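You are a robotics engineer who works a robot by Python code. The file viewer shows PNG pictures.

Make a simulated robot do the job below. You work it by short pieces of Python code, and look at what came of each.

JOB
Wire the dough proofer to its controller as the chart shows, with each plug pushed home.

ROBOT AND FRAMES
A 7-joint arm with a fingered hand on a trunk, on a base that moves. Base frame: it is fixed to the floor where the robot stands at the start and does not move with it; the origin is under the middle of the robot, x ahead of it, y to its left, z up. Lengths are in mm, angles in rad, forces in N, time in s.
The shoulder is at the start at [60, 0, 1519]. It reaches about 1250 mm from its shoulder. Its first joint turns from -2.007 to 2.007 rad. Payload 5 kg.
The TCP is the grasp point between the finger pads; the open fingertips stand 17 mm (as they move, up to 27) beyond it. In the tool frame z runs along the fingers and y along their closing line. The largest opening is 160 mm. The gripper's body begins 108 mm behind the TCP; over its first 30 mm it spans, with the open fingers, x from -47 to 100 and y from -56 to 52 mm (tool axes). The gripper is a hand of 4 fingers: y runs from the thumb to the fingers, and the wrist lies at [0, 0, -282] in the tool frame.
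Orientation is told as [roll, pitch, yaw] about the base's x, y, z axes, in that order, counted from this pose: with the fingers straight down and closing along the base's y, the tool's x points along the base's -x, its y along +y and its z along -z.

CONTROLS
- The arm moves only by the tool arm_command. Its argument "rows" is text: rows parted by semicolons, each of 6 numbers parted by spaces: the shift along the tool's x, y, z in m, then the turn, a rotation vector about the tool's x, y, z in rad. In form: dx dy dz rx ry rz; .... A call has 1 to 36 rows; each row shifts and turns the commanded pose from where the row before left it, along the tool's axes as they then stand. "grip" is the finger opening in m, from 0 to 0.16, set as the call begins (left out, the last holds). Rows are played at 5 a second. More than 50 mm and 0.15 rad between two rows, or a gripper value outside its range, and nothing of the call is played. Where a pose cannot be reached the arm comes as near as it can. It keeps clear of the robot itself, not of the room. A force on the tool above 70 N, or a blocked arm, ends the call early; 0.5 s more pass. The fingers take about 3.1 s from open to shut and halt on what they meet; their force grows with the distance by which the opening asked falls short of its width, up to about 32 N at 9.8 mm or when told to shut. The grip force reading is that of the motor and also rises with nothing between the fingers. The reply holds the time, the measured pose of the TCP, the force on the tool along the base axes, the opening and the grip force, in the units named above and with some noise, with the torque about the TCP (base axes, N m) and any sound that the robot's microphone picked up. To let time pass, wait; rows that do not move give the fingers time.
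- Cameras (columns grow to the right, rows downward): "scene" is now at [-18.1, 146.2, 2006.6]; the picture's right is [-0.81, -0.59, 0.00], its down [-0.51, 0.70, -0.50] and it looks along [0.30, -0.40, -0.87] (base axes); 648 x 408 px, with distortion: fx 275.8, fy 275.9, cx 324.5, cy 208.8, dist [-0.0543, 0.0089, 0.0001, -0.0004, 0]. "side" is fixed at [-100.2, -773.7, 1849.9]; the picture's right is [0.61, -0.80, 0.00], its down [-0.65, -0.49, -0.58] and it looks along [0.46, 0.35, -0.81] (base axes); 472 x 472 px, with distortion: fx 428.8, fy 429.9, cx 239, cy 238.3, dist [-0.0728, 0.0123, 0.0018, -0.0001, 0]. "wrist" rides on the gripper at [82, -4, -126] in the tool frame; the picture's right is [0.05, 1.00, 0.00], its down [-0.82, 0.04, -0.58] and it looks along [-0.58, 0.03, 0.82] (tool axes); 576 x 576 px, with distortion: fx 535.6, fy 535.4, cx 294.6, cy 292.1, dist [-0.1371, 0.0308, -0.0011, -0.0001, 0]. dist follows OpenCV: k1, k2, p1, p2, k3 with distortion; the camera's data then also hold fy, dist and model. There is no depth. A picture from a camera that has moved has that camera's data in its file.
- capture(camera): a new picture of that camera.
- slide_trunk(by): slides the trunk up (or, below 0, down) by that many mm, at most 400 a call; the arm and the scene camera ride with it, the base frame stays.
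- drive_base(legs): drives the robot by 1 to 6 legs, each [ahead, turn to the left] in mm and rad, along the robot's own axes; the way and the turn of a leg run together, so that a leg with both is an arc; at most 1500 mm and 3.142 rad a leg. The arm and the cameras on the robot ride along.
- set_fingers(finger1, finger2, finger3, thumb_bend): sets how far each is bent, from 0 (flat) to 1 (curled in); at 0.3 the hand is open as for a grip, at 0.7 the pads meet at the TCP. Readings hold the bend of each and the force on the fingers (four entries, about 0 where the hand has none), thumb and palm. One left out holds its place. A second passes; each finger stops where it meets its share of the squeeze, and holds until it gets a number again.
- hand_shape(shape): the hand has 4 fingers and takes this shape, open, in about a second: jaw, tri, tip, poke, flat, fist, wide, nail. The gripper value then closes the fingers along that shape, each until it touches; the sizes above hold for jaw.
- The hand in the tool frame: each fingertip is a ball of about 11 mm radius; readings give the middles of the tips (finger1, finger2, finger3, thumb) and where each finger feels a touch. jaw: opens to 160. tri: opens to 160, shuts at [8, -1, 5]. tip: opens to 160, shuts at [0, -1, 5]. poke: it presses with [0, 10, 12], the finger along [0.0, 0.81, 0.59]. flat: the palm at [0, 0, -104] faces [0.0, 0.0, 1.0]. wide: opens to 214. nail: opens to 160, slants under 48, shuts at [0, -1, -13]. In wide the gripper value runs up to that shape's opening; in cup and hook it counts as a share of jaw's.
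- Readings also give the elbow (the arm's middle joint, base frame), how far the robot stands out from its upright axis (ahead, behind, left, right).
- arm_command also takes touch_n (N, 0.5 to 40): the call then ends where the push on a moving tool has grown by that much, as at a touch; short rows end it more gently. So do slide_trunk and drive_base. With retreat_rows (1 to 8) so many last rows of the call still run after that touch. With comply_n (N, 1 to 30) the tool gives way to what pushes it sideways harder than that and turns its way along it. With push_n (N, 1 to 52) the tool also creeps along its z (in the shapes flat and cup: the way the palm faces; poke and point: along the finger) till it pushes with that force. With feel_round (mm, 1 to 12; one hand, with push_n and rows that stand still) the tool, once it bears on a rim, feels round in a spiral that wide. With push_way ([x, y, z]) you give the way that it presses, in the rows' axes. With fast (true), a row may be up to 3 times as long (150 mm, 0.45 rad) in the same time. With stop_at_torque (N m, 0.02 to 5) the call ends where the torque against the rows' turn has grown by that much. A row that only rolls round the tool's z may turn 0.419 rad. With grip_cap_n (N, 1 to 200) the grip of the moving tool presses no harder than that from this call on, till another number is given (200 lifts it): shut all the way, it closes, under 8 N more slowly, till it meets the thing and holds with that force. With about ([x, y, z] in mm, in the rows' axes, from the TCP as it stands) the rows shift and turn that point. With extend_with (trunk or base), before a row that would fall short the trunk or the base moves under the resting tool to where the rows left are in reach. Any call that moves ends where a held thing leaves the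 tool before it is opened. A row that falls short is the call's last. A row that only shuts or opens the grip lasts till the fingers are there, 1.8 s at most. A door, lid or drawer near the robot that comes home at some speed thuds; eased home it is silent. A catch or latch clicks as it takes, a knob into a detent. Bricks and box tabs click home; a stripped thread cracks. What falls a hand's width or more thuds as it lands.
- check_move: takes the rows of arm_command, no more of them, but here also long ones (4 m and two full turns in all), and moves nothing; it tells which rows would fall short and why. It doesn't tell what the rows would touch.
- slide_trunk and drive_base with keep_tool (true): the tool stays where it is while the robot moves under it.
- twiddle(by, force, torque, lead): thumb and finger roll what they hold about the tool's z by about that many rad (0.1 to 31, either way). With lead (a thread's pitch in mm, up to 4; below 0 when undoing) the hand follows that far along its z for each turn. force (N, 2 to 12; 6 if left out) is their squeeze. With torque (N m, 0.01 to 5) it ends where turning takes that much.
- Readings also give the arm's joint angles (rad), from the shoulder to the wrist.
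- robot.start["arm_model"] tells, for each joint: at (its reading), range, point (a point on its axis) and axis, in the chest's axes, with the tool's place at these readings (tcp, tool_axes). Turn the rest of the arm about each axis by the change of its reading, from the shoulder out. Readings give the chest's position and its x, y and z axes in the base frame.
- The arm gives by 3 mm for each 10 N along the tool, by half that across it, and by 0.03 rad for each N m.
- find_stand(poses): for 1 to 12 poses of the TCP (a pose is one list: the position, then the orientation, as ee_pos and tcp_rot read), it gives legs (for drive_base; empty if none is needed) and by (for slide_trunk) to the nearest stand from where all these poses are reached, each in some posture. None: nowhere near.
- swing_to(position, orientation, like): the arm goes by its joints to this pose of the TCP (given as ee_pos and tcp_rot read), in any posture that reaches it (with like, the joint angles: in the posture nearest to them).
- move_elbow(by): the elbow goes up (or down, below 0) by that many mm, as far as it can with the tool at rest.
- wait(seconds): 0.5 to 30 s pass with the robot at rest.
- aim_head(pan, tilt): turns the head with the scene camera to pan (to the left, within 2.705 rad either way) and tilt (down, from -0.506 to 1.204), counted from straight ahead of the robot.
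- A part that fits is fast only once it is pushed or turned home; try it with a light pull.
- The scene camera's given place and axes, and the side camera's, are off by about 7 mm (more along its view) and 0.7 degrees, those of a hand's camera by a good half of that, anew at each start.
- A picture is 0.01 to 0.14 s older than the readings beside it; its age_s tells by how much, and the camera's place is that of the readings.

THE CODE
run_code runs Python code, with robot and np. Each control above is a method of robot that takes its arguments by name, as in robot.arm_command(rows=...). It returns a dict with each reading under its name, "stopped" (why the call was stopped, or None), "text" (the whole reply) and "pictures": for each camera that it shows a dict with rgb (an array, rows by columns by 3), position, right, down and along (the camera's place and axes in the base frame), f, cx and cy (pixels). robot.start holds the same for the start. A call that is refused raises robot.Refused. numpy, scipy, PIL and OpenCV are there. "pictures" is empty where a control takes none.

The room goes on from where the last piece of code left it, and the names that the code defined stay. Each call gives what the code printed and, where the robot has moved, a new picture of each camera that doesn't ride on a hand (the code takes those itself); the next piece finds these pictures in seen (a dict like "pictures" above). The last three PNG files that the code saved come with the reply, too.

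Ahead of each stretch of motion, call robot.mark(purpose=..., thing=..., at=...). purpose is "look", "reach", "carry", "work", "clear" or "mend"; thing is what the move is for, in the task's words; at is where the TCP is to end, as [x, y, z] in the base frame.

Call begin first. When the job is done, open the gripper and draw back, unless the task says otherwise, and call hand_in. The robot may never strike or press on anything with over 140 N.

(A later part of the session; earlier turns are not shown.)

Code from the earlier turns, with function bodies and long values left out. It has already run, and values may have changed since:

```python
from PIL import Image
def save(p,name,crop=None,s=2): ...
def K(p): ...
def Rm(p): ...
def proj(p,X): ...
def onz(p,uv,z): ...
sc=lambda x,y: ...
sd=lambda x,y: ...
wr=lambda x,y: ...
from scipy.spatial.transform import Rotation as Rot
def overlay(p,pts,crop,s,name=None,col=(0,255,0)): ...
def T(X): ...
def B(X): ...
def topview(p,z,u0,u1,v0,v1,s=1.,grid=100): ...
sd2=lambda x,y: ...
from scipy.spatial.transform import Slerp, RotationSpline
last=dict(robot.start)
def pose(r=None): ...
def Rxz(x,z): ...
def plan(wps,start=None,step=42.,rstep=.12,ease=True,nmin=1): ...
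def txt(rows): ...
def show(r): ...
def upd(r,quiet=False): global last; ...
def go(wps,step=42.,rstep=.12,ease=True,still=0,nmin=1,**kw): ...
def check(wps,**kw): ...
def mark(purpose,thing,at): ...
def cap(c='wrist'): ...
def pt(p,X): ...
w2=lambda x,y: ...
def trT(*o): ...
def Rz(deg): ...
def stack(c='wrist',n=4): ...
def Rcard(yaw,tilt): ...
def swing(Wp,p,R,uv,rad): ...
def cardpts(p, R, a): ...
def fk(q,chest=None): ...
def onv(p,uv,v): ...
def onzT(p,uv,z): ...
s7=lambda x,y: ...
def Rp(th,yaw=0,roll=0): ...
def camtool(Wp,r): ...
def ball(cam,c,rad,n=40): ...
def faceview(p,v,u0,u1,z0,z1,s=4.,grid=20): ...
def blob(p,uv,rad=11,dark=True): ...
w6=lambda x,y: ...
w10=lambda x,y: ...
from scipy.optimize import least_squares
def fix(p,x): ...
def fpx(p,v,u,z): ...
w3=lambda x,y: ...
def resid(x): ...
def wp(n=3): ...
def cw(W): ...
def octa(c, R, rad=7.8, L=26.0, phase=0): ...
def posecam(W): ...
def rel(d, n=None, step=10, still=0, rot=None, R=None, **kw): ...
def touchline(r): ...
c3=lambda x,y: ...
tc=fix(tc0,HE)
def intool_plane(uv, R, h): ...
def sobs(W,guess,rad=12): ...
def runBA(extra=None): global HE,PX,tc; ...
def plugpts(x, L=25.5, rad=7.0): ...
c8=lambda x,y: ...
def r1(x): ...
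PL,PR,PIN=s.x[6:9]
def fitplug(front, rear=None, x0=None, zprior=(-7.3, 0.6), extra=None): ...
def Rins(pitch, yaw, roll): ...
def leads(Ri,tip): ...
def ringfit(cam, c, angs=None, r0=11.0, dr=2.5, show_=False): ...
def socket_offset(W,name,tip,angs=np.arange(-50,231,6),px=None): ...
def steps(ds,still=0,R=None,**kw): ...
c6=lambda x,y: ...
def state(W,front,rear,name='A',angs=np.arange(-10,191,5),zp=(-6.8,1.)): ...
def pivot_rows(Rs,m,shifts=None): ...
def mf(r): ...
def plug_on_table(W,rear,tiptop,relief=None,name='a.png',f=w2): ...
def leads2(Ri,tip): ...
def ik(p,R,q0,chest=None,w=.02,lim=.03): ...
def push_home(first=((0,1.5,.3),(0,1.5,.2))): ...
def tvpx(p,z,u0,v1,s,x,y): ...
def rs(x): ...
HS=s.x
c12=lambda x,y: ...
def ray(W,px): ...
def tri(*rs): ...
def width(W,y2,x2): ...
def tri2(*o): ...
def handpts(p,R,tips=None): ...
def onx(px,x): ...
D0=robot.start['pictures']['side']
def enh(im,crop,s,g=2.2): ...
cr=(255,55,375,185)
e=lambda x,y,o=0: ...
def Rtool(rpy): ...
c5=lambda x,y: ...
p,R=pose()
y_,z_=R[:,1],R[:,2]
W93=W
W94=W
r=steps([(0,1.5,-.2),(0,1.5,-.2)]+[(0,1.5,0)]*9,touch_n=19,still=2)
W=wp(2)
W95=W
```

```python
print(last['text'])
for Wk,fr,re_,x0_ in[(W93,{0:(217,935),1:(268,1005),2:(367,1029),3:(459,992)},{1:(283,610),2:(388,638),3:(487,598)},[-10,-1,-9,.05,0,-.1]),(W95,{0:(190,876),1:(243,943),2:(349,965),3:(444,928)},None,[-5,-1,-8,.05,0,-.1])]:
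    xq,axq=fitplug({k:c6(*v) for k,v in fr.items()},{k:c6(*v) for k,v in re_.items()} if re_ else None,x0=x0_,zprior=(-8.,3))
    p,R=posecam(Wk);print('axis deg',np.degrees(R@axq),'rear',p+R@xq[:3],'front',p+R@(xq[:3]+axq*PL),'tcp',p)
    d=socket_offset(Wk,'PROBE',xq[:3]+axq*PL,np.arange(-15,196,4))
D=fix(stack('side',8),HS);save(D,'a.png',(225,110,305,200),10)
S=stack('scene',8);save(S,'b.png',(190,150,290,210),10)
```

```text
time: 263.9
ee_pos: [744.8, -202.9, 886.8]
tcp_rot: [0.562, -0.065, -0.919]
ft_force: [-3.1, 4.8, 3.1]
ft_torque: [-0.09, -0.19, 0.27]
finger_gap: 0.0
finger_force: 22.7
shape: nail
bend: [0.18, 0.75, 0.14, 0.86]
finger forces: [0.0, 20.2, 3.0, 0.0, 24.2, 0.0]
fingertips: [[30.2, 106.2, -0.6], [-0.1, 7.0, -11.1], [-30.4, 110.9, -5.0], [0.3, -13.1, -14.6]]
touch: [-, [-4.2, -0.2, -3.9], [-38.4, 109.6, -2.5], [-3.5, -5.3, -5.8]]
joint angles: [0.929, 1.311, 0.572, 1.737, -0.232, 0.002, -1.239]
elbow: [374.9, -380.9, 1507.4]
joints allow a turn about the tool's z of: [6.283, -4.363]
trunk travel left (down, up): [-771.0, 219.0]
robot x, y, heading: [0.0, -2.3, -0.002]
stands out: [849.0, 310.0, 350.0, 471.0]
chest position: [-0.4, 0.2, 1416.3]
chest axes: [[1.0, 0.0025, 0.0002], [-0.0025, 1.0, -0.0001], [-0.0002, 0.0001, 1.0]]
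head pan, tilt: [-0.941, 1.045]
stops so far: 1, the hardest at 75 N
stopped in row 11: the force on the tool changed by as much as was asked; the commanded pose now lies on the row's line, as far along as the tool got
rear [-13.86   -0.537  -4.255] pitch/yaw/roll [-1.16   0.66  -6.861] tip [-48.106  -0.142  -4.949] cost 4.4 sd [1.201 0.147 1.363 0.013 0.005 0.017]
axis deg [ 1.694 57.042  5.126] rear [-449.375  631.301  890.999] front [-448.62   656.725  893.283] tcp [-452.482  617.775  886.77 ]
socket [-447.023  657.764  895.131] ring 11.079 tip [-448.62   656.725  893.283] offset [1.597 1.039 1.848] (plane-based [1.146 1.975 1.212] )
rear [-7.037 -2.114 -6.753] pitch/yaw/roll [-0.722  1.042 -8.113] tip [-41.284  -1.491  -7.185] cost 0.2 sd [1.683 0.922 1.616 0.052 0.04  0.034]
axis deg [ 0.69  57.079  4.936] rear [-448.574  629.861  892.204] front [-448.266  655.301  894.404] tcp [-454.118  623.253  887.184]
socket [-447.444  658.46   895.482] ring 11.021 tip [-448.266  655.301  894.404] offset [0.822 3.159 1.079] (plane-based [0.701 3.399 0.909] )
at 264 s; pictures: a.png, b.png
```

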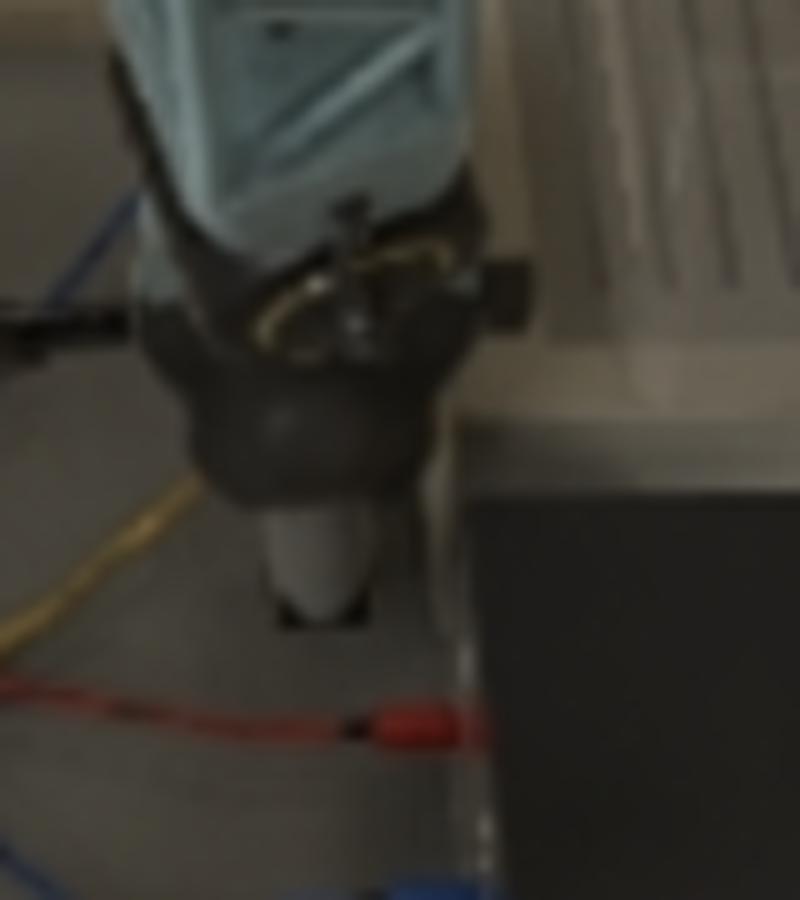

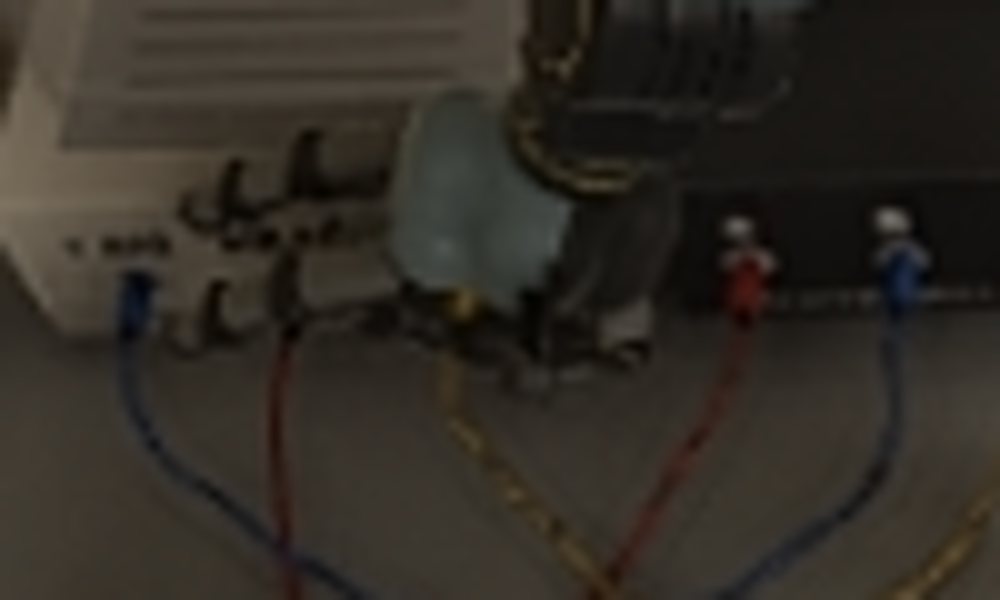

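```python
mark('mend','yellow plug cocked in socket PROBE: straighten it',(-453,624,890))
r=upd(robot.set_fingers(finger1=0.0,finger3=0.0));print(r['fingertips'])
r=steps([(.3,-.5,1),(.3,-.3,1),(.1,0,1)],touch_n=8,still=2);print('mean',mf(r),r['fingertips'])
W=wp(3);W96=W;save(W,'a.png',(230,230,350,430),6);print(posecam(W)[0])
```

```text
t 264.8 stop None | pos [-453.9  624.   886.8] x [-0.027 -0.998 -0.06 ] z [-0.529  0.065 -0.846] | F [-0.7 -3.1  0.7] M [-0.07  0.02  0.05] | gap 128.0 25.1 ff [0.0, 23.6, 0.1, 0.0, 26.3, 0.0] | q [0.929, 1.309, 0.572, 1.737, -0.229, 0.005, -1.234] elbow [ -59.  529. 1509.]
  >> touch: [-, [-4.0, 0.7, -4.4], -, [-4.3, -5.4, -5.2]]
[[29.1, 126.1, -16.2], [-0.1, 7.0, -11.1], [-30.6, 126.9, -16.9], [0.3, -13.1, -14.6]]
t 266.0 stop None | pos [-453.   622.5  888.9] x [-0.028 -0.998 -0.056] z [-0.529  0.062 -0.846] | F [-0.9 -3.1 -3. ] M [-0.12  0.02  0.08] | gap 128.0 27.4 ff [0.0, 25.0, 0.1, 0.1, 29.9, 0.0] | q [0.93, 1.306, 0.572, 1.74, -0.229, 0.009, -1.234] elbow [ -55.  529. 1508.]
  >> touch: [-, [-3.3, 0.6, -3.8], -, [-4.1, -5.2, -3.8]]
mean [-1.8 -2.3 -2.5] [[30.2, 125.4, -16.5], [-0.1, 7.0, -11.1], [-30.1, 126.6, -16.4], [0.0, -13.2, -13.1]]
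[-451.174  623.601  888.646]
at 266 s; pictures: scene, side, a.png
```

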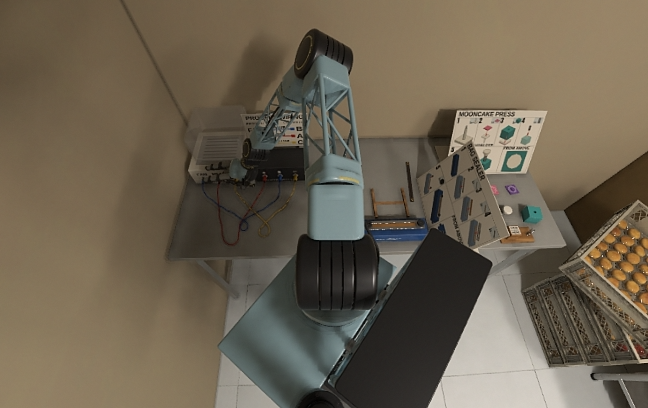

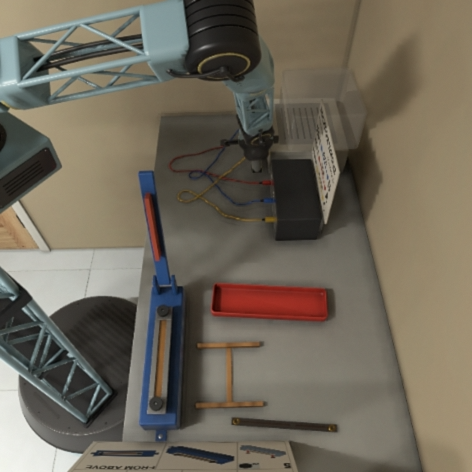

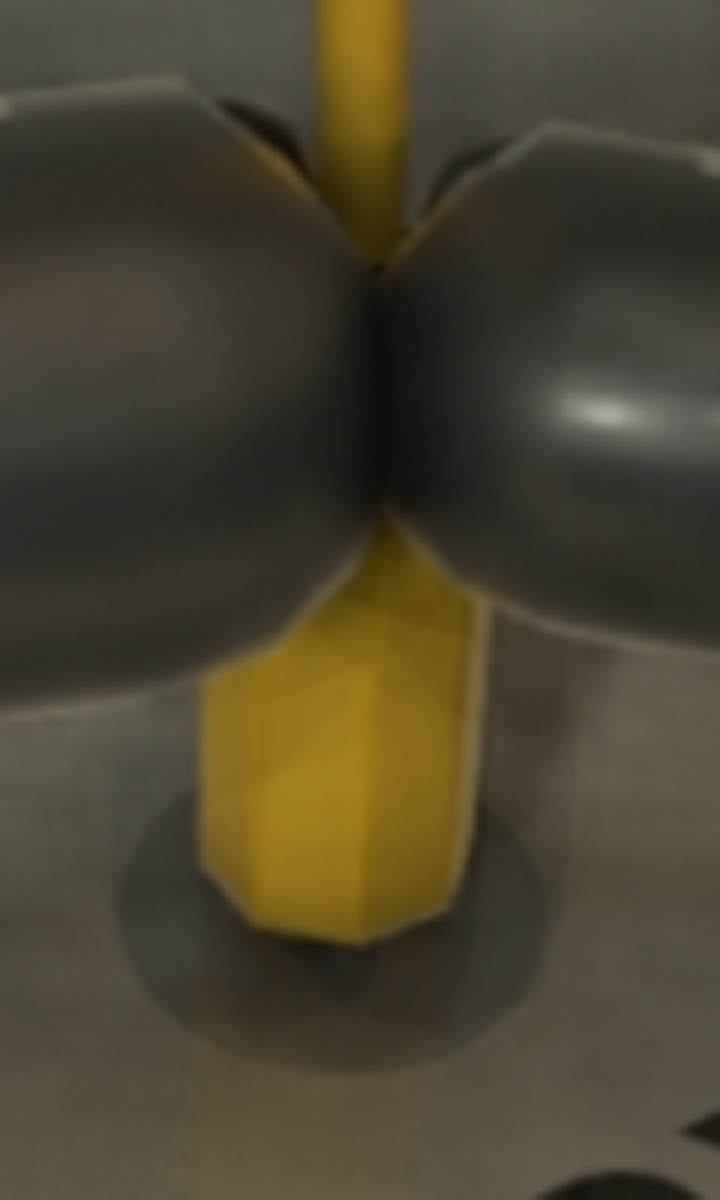

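```python
for Wk in(W94,W95,W96):
    d=socket_offset(Wk,'PROBE',np.array([-4,-2.3,-6.7]),np.arange(-15,196,4));print('   tilt right/up deg',np.degrees(d[[0,2]]/d[1]))
def fitc(Wk,fr,rel_z):
    C=cw(Wk);p,R=posecam(Wk);s=p+socket_offset(Wk,'PROBE',np.zeros(3),np.arange(-15,196,4));st=R.T@(s-p)
    def f(x):
        a,b,ax,s_,up=plugpts(x,PL,PR);sg=1 if s_[1]>0 else -1;b=b[::sg]
        e=[(proj(tc,b[i])-c6(*q))/.5 for i,q in fr.items()]
        off=np.cross(st-x[:3],ax)
        return np.r_[np.ravel(e),off/.35,(x[2]-rel_z)/.8,(x[1]+2.3)/.6]
    o=least_squares(f,[-6,-2,-7,0,0,-.1]);x=o.x;ax=plugpts(x)[2]
    print('rear',x[:3],'axis deg',np.degrees(R@ax),'gap',(st-x[:3])@ax-PL,'cost',o.cost)
fitc(W95,{0:(190,876),1:(243,943),2:(349,965),3:(444,928)},-6.7)
fitc(W96,{0:(199,862),1:(251,925),2:(359,946),3:(453,906)},-6.7)
```

```text
socket [-446.535  658.077  895.999] ring 11.054 tip [-447.535  623.357  893.093] offset [ 1.001 34.72   2.906] (plane-based [ 0.701 35.343  2.472] )
   tilt right/up deg [1.651 4.796]
socket [-447.444  658.46   895.482] ring 11.021 tip [-448.508  626.838  891.859] offset [ 1.064 31.622  3.623] (plane-based [ 0.943 31.862  3.453] )
   tilt right/up deg [1.928 6.564]
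socket [-445.32   658.318  895.823] ring 11.034 tip [-445.565  627.213  893.302] offset [ 0.245 31.105  2.522] (plane-based [ 0.05  31.487  2.242] )
   tilt right/up deg [0.451 4.645]
socket [-447.444  658.46   895.482] ring 11.021 tip [-454.118  623.253  887.184] offset [ 6.674 35.207  8.298] (plane-based [ 6.553 35.447  8.129] )
rear [-6.311 -2.112 -6.807] axis deg [ 1.747 56.899  6.5  ] gap 3.993804095779719 cost 0.5914805070219046
socket [-445.32   658.318  895.823] ring 11.034 tip [-451.174  623.601  888.646] offset [ 5.854 34.717  7.178] (plane-based [ 5.659 35.099  6.898] )
rear [-5.844 -2.294 -6.457] axis deg [ 0.216 57.043  5.378] gap 3.8315072901168534 cost 0.7315857811176403
at 266 s; pictures: none, as the robot has not moved
```

```python
p,R=posecam(W96);m=R.T@np.array([5.8,34.9,7.1])
Rs=[Rot.from_euler('x',-1.1*k,degrees=True).as_matrix()@R for k in range(5)]
rows=pivot_rows(Rs,m,[(-.08,0,0)]*4)+[np.zeros(6)]*2
print(np.array(rows)[:,:3].sum(0)*1000,R@np.array(rows)[:,:3].sum(0)*1000)
r=upd(robot.arm_command(rows=txt(rows),touch_n=8));print('mean',mf(r))
W=wp(3);W97=W;save(W,'a.png',(230,230,350,430),6)
d=socket_offset(W97,'PROBE',np.array([-4,-2.3,-6.7]),np.arange(-15,196,4));print('   tilt right/up deg',np.degrees(d[[0,2]]/d[1]))
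```

```text
[ 0.38   1.693 -2.13 ] [-0.309 -0.523  2.679]
t 267.4 stop None | pos [-452.7  621.9  892.9] x [-0.035 -0.999  0.023] z [-0.531 -0.001 -0.848] | F [-0.4 -3.5 -3.3] M [-0.09  0.    0.07] | gap 128.1 25.8 ff [0.0, 23.9, 0.1, 0.0, 28.1, 0.0] | q [0.949, 1.319, 0.6, 1.7, -0.213, 0.113, -1.218] elbow [ -48.  534. 1506.]
  >> touch: [-, [-4.0, -0.3, -2.8], -, [-4.4, -4.9, -4.0]]
mean [-0.8 -2.9 -3. ]
socket [-445.74   657.986  895.051] ring 11.067 tip [-446.094  625.986  895.991] offset [ 0.354 32.    -0.939] (plane-based [-0.023 32.714 -1.555] )
   tilt right/up deg [ 0.634 -1.682]
at 267 s; pictures: scene, side, a.png
```

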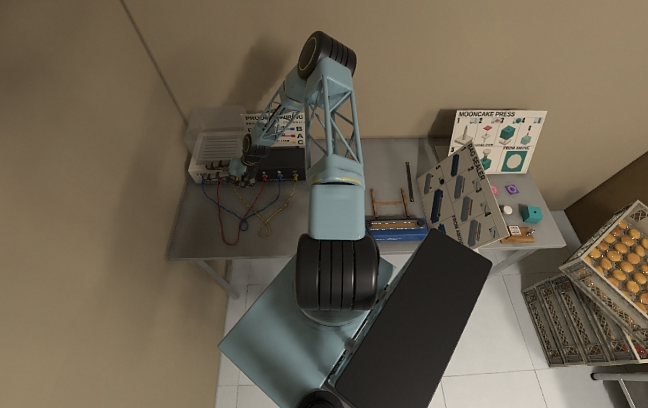

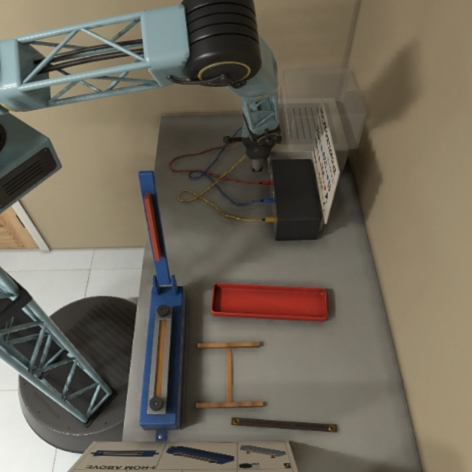

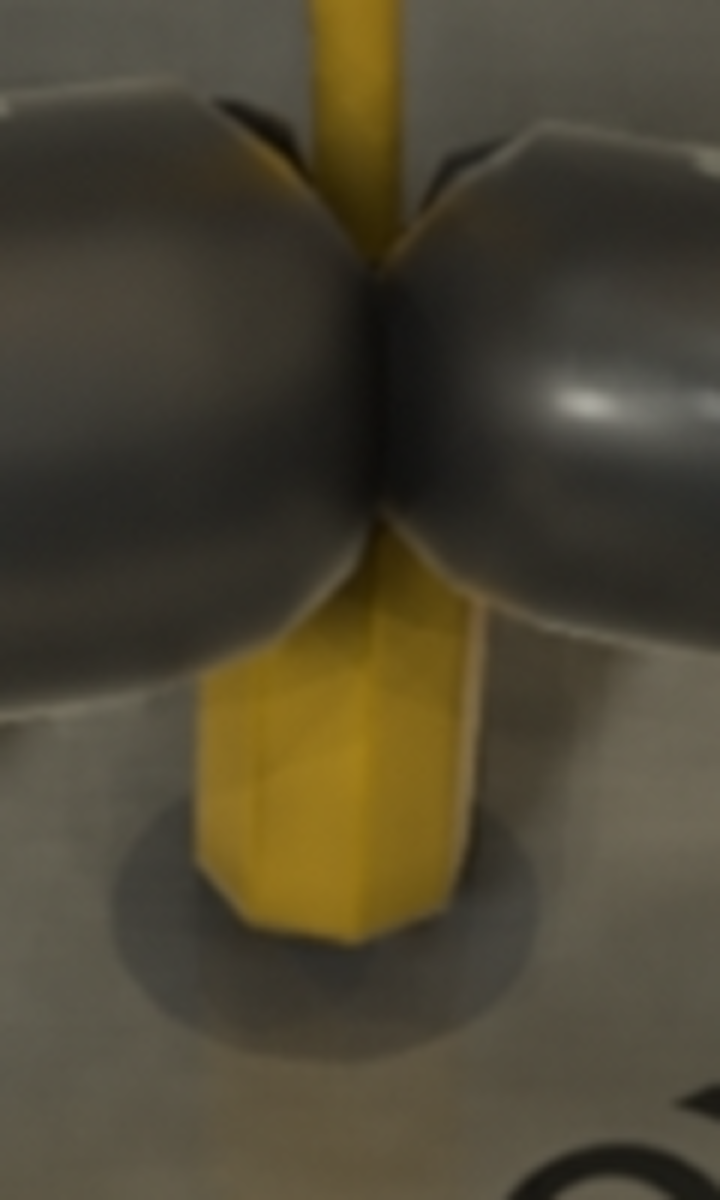

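```python
mark('work','yellow plug into socket PROBE',(-453,628,892))
r=steps([(0,1.5,-.3),(0,1.5,-.2)]+[(0,1.5,0)]*7,touch_n=19,still=2);print('mean',mf(r),r['fingertips'])
W=wp(2);W98=W;save(W,'a.png',(230,230,350,430),6);print(posecam(W)[0])
```

```text
t 270.0 stop stopped in row 10: the force on the tool changed by as much as was asked; the commanded pose now lies on the row's line, as far along as the tool got | pos [-452.8  626.1  891.7] x [-0.031 -0.999  0.028] z [-0.527 -0.008 -0.85 ] | F [-0.3 -5.   0.1] M [ 0.02 -0.02  0.08] | gap 127.9 24.4 ff [0.0, 24.2, 0.0, 0.0, 24.4, 0.0] | q [0.949, 1.326, 0.602, 1.684, -0.218, 0.131, -1.218] elbow [ -43.  530. 1502.]
  >> touch: [-, [-3.9, 0.6, -4.1], -, [-4.1, -5.3, -4.0]]
  >> heard: snap
mean None [[30.2, 125.4, -16.5], [-0.1, 7.0, -11.1], [-30.1, 126.6, -16.4], [0.0, -13.2, -13.1]]
[-451.847  625.538  891.463]
at 270 s; pictures: scene, side, a.png
```

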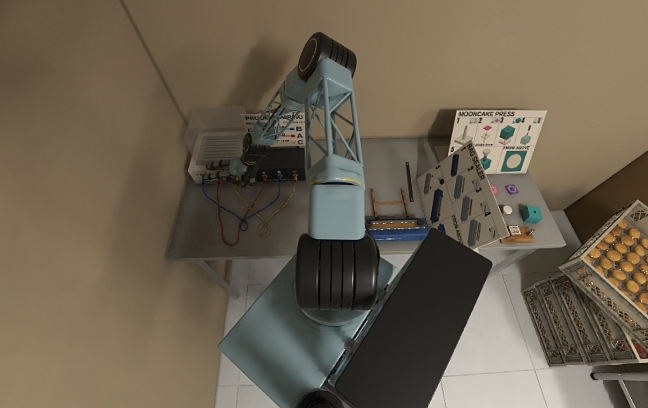

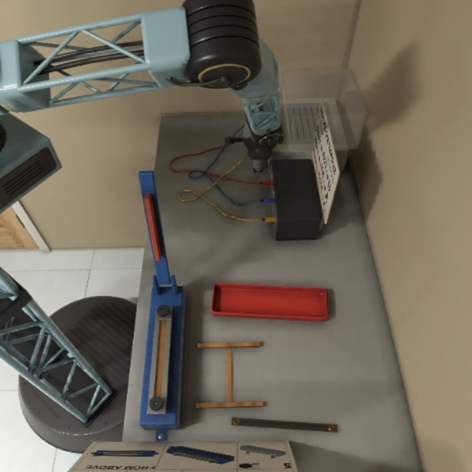

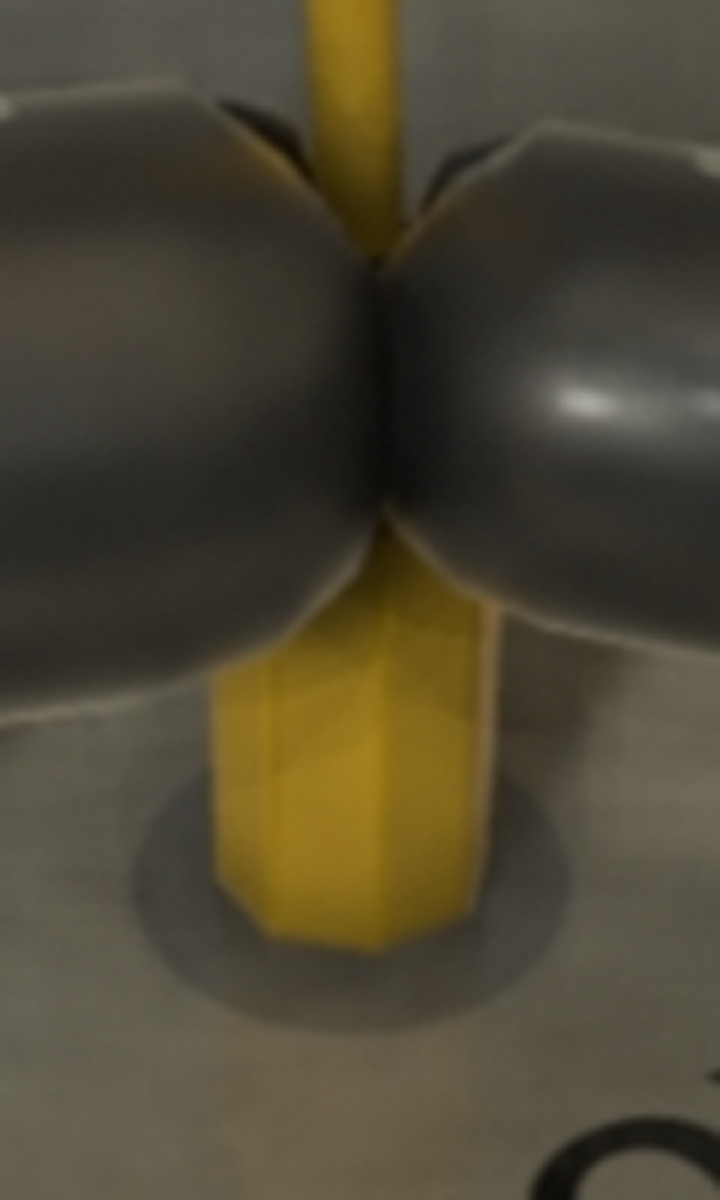

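```python
r=steps([(0,-1.2,0)]*4,still=3);print('pull mean',mf(r))
W=wp(2);W99=W;save(W,'a.png',(230,230,350,430),6);print(posecam(W)[0])
```

```text
t 271.6 stop None | pos [-453.   625.8  891.7] x [-0.031 -0.999  0.024] z [-0.531 -0.004 -0.848] | F [-0.2  4.8 -1.1] M [-0.04  0.    0.05] | gap 127.9 23.7 ff [0.1, 23.6, 0.1, 0.0, 23.5, 0.0] | q [0.949, 1.325, 0.602, 1.688, -0.218, 0.124, -1.218] elbow [ -46.  531. 1501.]
  >> touch: [-, [-4.4, -0.1, -4.6], -, [-4.1, -5.2, -4.2]]
pull mean [-0.2  5.5 -0.8]
[-452.553  624.541  890.223]
at 272 s; pictures: scene, side, a.png
```

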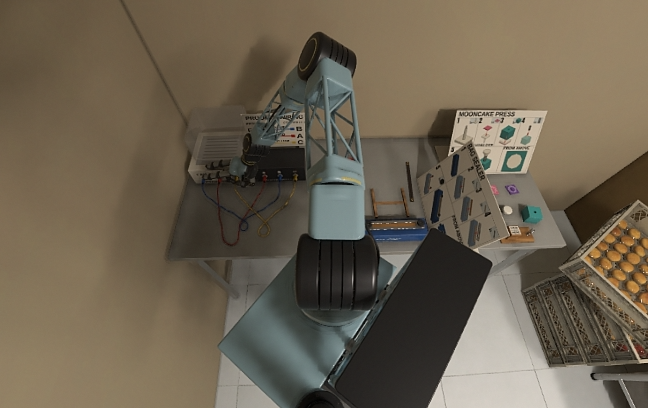

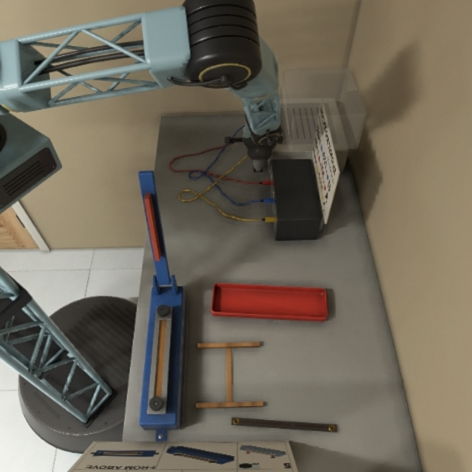

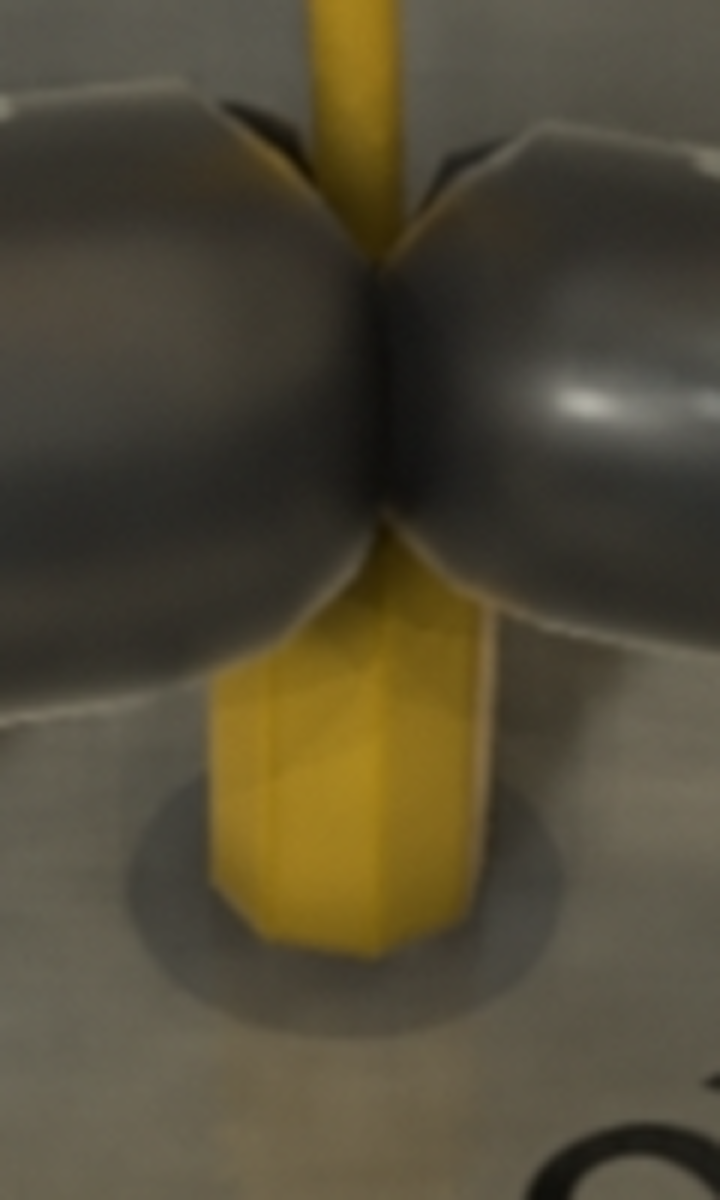

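```python
p,R=pose()
mark('clear','yellow plug in socket PROBE',(-470,600,1150))
steps([(0,1.8,0)],grip=0.022,still=2)
p,R=pose()
wps=[(p-R[:,2]*24+[0,-3,0],R),(p-R[:,2]*60+[0,-25,0],R),((-440,590,1060),Rp(4,0,16)),((-475,620,1160),Rp(3,0,3))]
check(wps+[((-516,815,1140),Rp(2,0,0)),((-516,815,1095),Rp(2,0,0))])
r=go(wps,step=34)
r=upd(robot.hand_shape(shape='jaw'));print(r['fingertips'])
W=wp(3);W100=W;save(W,'a.png',None,2)
D=fix(stack('side',8),HS);S=stack('scene',8);save(S,'b.png',(165,90,325,250),6)
```

```text
t 272.6 stop None | pos [-453.3  624.4  890.2] x [-0.031 -0.999  0.024] z [-0.531 -0.004 -0.848] | F [ 0.2 -0.4  0.4] M [-0.01  0.01  0.  ] | gap 22.2 0.3 ff [0.1, 0.0, 0.1, 0.1, 0.1, 0.0] | q [0.949, 1.325, 0.602, 1.689, -0.218, 0.124, -1.218] elbow [ -46.  531. 1501.]
17 every row is in reach
fingertips at the last pose, as now bent (base frame): [[991.0, -211.0, 1109.0], [930.0, -299.0, 1107.0], [1028.0, -259.0, 1110.0], [894.0, -328.0, 1110.0]]
t 275.3 stop None | pos [-476.9  621.  1160.2] x [-0.004 -0.999 -0.053] z [-0.047  0.053 -0.997] | F [ 0.4 -0.5 -0.2] M [ 0.   -0.01  0.01] | gap 22.5 0.0 ff [0.0, 0.0, 0.1, 0.0, 0.0, 0.0] | q [0.389, 0.738, 0.169, 1.686, -0.175, 0.66, -0.803] elbow [-230.  356. 1758.]
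t 276.2 stop None | pos [-476.7  621.  1160.4] x [-0.005 -0.999 -0.054] z [-0.048  0.054 -0.997] | F [ 0.7 -0.1  0.6] M [0.03 0.   0.  ] | gap 159.4 0.1 ff [0.0, 0.0, 0.0, 0.1, 0.0, 0.0] | q [0.389, 0.738, 0.169, 1.686, -0.175, 0.66, -0.803] elbow [-235.  356. 1755.]
[[30.0, 90.4, 6.9], [0.4, 89.9, 6.2], [-29.5, 90.5, 6.8], [0.6, -88.1, 5.8]]
at 276 s; pictures: scene, side, a.png, b.png
```

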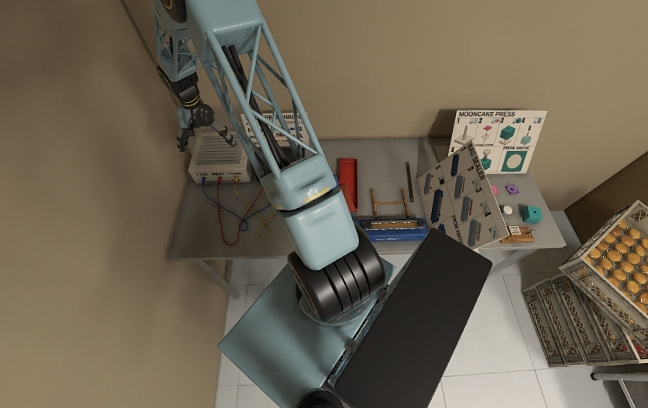

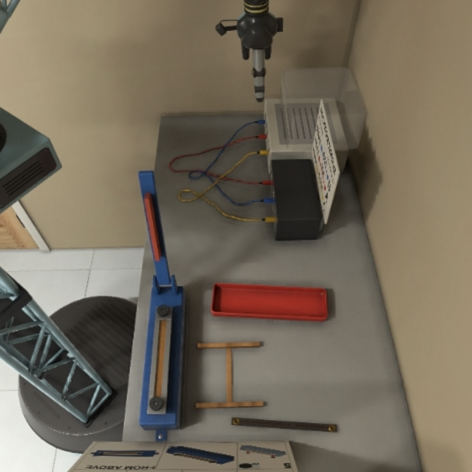

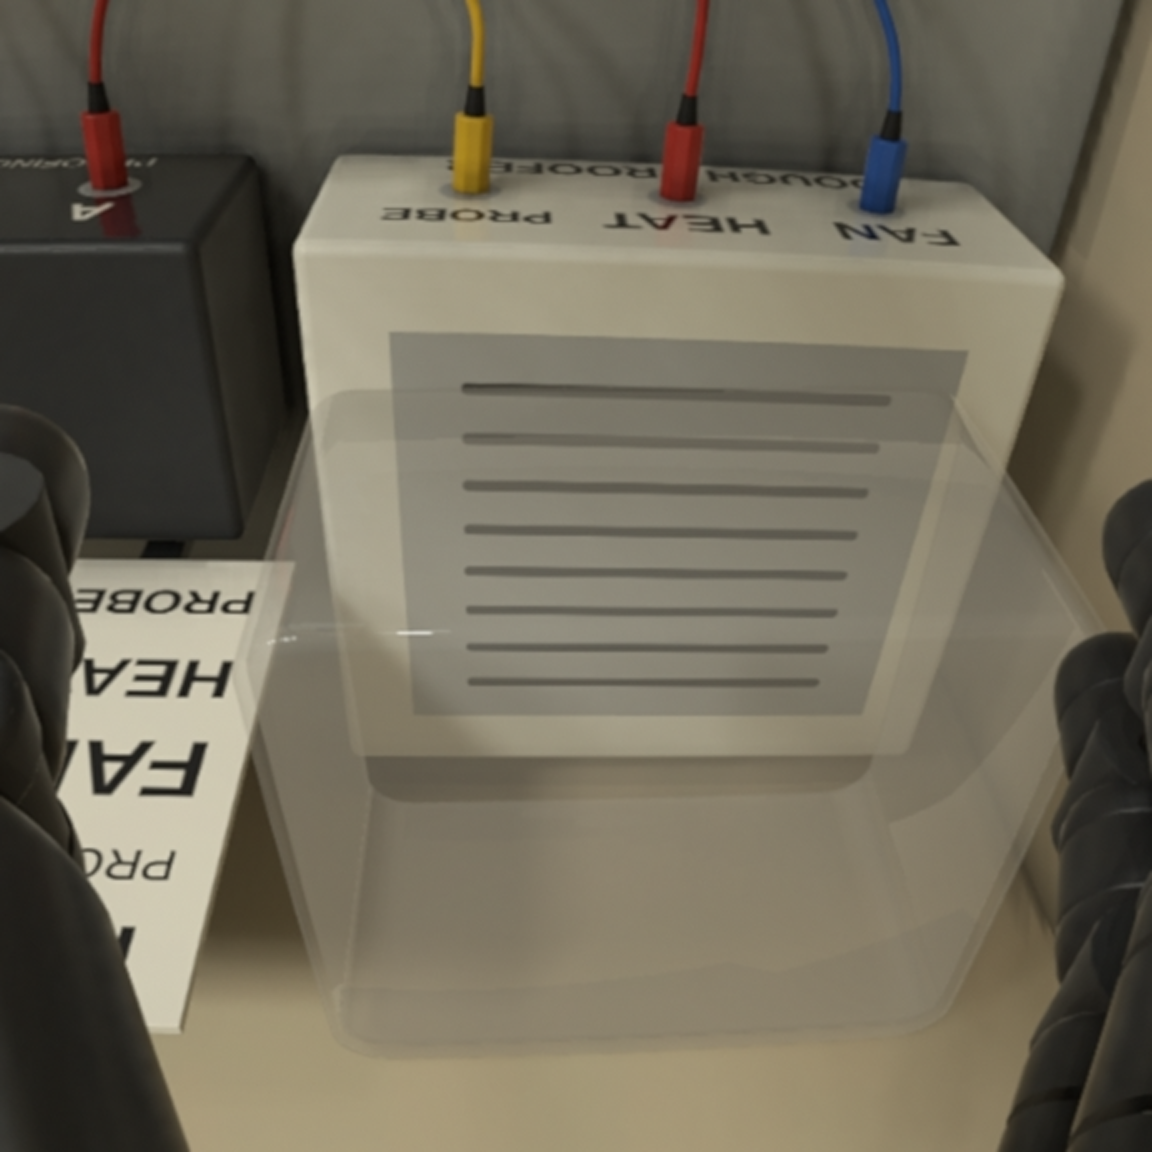

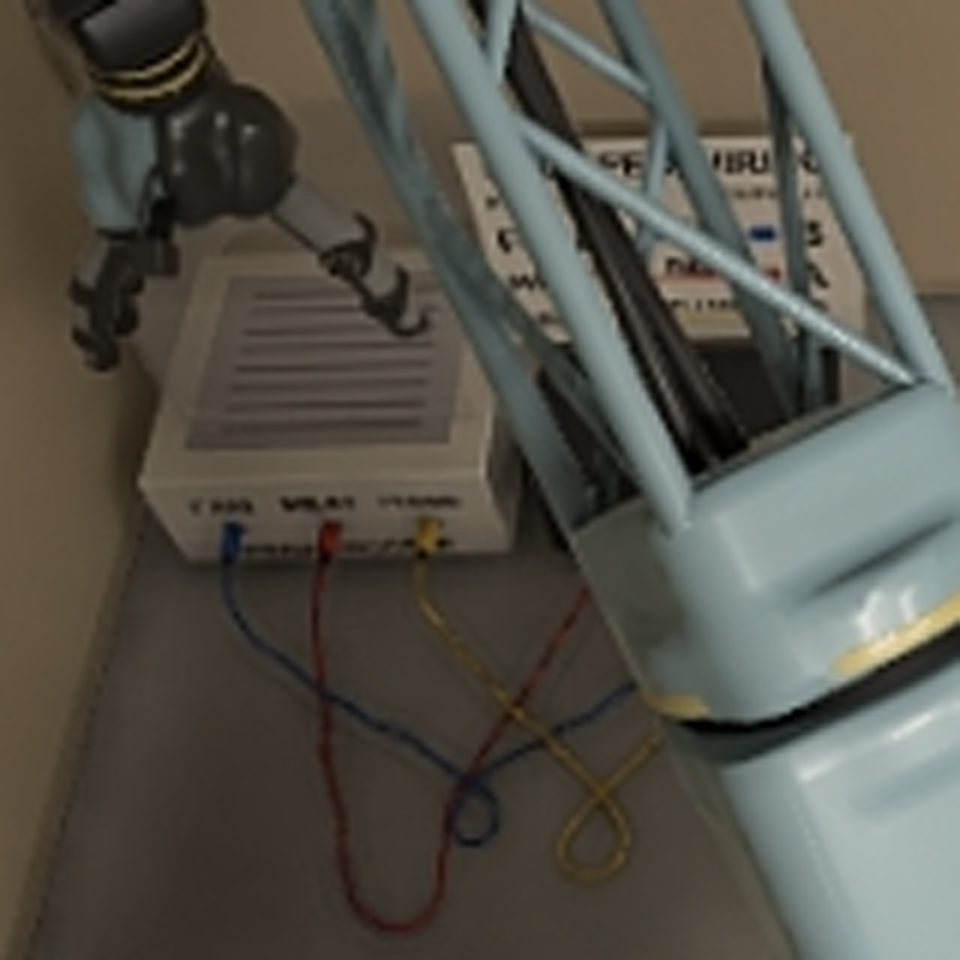

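```python
C=cw(W100)
for n,q in[('bot front R',(345,391)),('bot front L',(935,394)),('bot rear R',(410,802)),('bot rear L',(830,794)),('bot right',(308,420)),('bot right rear',(368,770)),('bot left rear',(873,760)),('plate FR',(390,332)),('plate FL',(968,351)),('plate RR',(414,715)),('plate RL',(862,714)),('base RR',(356,754)),('base RL',(905,753))]: print(n,onzT(C,w2(*q),950).round(1))
for n,q,v in[('top front hl',(415,633),714),('top front',(800,634),714),('top rear',(420,1054),918),('top rear L',(880,1036),918)]: print(n,onv(C,w2(*q),v).round(1))
```

```text
bot front R [-405.3  712.8  950. ]
bot front L [-614.3  707.3  950. ]
bot rear R [-417.1  929.8  950. ]
bot rear L [-619.2  925.2  950. ]
bot right [-391.4  724.5  950. ]
bot right rear [-399.1  907.3  950. ]
bot left rear [-635.2  901.   950. ]
plate FR [-422.   690.3  950. ]
plate FL [-622.1  689.8  950. ]
plate RR [-422.  871.  950.]
plate RL [-622.6  869.9  950. ]
base RR [-394.5  896.6  950. ]
base RL [-649.9  896.3  950. ]
top front hl [-439.1  714.  1074.8]
top front [-539.3  714.  1073.8]
top rear [-430.7  918.  1083.4]
top rear L [-609.6  918.  1081. ]
at 276 s; pictures: none, as the robot has not moved
```

```python
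mark('mend','proofer cover, pushed out of place',(-514,828,1108))
wps=[((-505,740,1165),Rp(2,0,1)),((-514,828,1128),Rp(1,0,0))]
r=go(wps,step=30,grip=0.07);print(r['fingertips'])
r=steps([(0,0,-4)]*2+[(0,0,-3)]*8,touch_n=4);print(r['fingertips'])
W=wp(2);W101=W;save(W,'a.png',None,2)
```

```text
t 278.7 stop None | pos [-513.6  825.7 1128.5] x [ 0.001 -1.    -0.015] z [-0.005  0.015 -1.   ] | F [-0.1 -0.3  0.1] M [0.01 0.02 0.03] | gap 70.2 0.2 ff [0.0, 0.0, 0.0, 0.0, 0.0, 0.1] | q [0.429, 1.18, 0.168, 0.841, -0.176, 1.117, -0.962] elbow [-268.  463. 1568.]
[[30.1, 45.5, 7.4], [-0.2, 44.8, 6.8], [-30.2, 44.4, 6.8], [0.5, -47.8, 3.6]]
t 281.4 stop stopped in row 10: the force on the tool changed by as much as was asked; the commanded pose now lies on the row's line, as far along as the tool got | pos [-514.2  828.5 1099.6] x [-0.002 -1.    -0.016] z [-0.007  0.016 -1.   ] | F [-0.1 -0.3  1.5] M [-0.05  0.03  0.  ] | gap 70.1 0.1 ff [1.2, 0.1, 0.1, 0.0, 0.0, 0.0] | q [0.428, 1.216, 0.166, 0.829, -0.176, 1.089, -0.962] elbow [-272.  467. 1550.]
  >> touch: [[37.0, 45.8, 19.4], -, -, -]
[[30.0, 46.1, 6.0], [-0.2, 44.8, 6.8], [-30.2, 44.4, 6.8], [0.5, -47.8, 3.6]]
at 281 s; pictures: scene, side, a.png
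```

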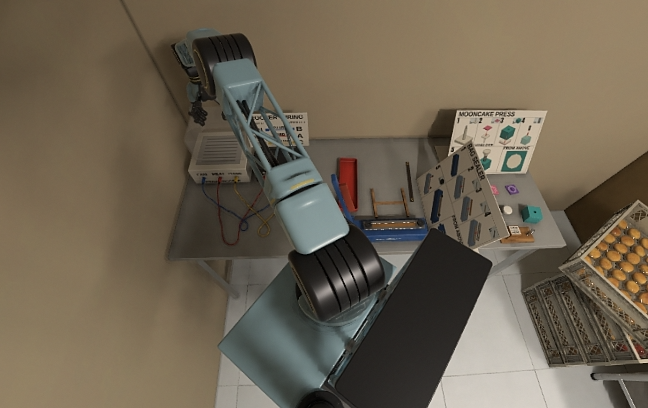

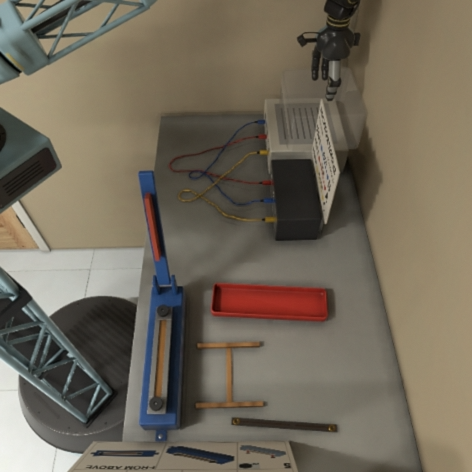

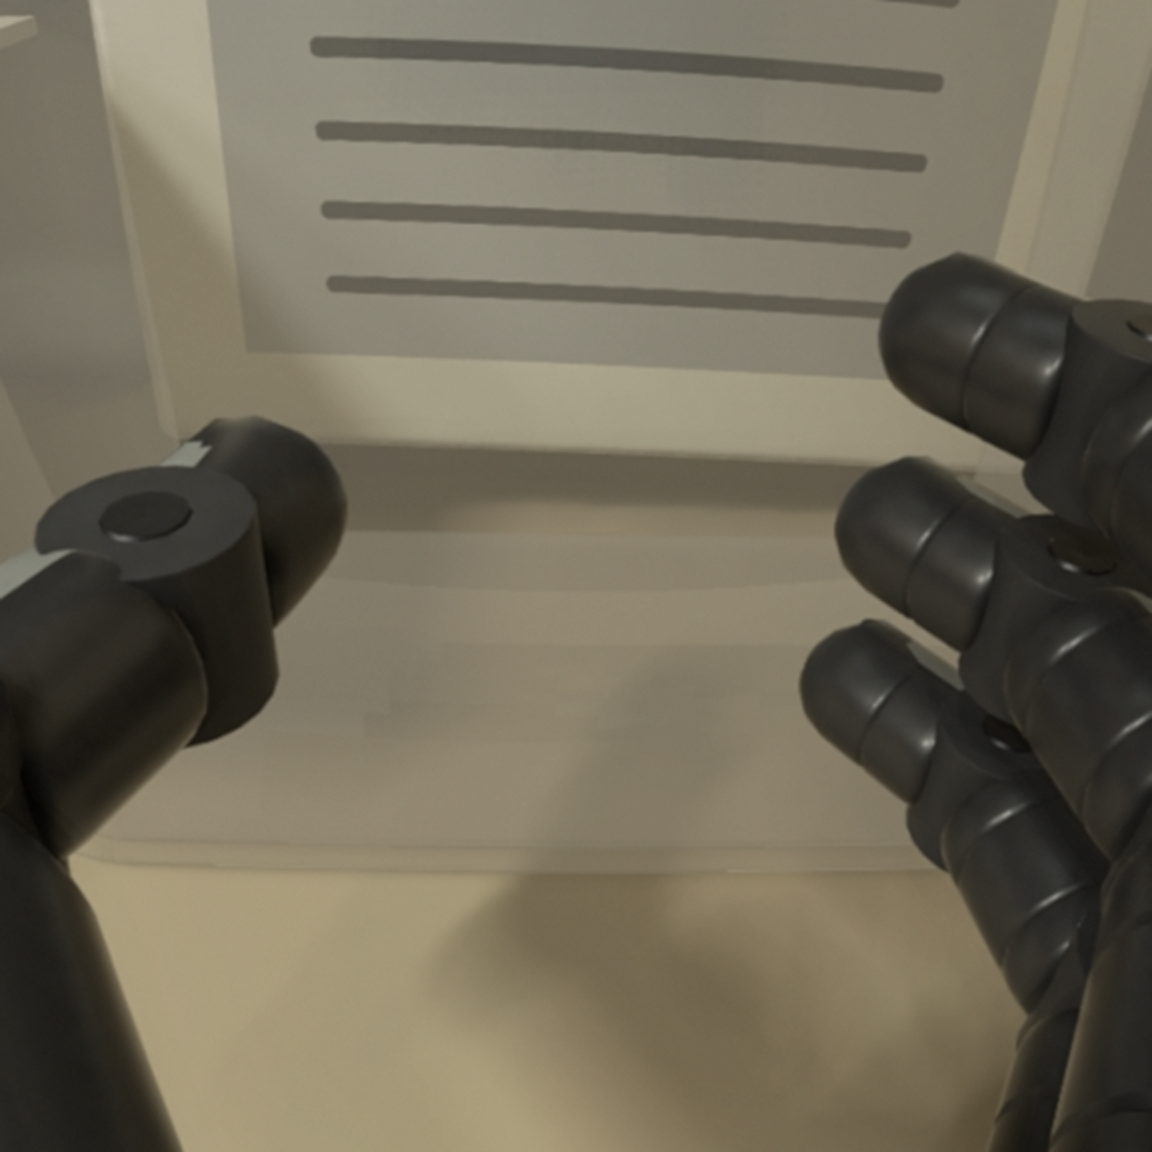

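```python
p,R=pose();R2=Rp(0,0,1.8)
rows=pivot_rows([R,Slerp([0,1],Rot.from_matrix([R,R2]))(.5).as_matrix(),R2],np.zeros(3))+[np.zeros(6)]*3
r=upd(robot.arm_command(rows=txt(rows),push_n=7));print(r['fingertips'])
mark('mend','proofer cover, slid back into place',(-522,789,1097))
w_=np.array([.5,.9,1,1,1,1,.9,.5]);w_/=w_.sum()
r=steps([np.array([-8,-39.5,0])*k for k in w_],push_n=7,still=1);print(r['fingertips'])
W=wp(2);W102=W;save(W,'a.png',None,2)
D=fix(stack('side',8),HS);Image.fromarray(np.hstack([enh(D0['rgb'],cr,7),enh(D['rgb'],cr,7)])).save('b.png')
```

```text
t 282.5 stop None | pos [-513.9  828.5 1099.3] x [ 0.001 -1.     0.002] z [-0.018 -0.002 -1.   ] | F [-0.2  0.9  7.9] M [ 0.06 -0.38  0.  ] | gap 69.9 0.1 ff [0.0, 0.0, 0.0, 0.0, 7.0, 0.0] | q [0.436, 1.229, 0.176, 0.808, -0.168, 1.11, -0.974] elbow [-269.  465. 1544.]
  >> touch: [-, -, -, [-2.2, -54.4, 17.9]]
[[30.0, 46.1, 6.0], [-0.2, 44.8, 6.8], [-30.2, 44.4, 6.8], [0.5, -47.8, 3.6]]
t 284.7 stop None | pos [-521.   789.5 1099.3] x [ 0.003 -1.     0.   ] z [-0.018 -0.    -1.   ] | F [0.6 1.9 6.7] M [ 0.04 -0.4   0.14] | gap 69.9 0.1 ff [0.1, 0.1, 0.0, 0.1, 7.0, 0.0] | q [0.419, 1.145, 0.173, 0.986, -0.169, 1.014, -0.932] elbow [-272.  454. 1585.]
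  >> touch: [-, -, -, [0.6, -54.2, 17.7]]
[[30.0, 46.1, 6.0], [-0.2, 44.8, 6.8], [-30.2, 44.4, 6.8], [0.5, -47.8, 3.6]]
at 285 s; pictures: scene, side, a.png, b.png
```

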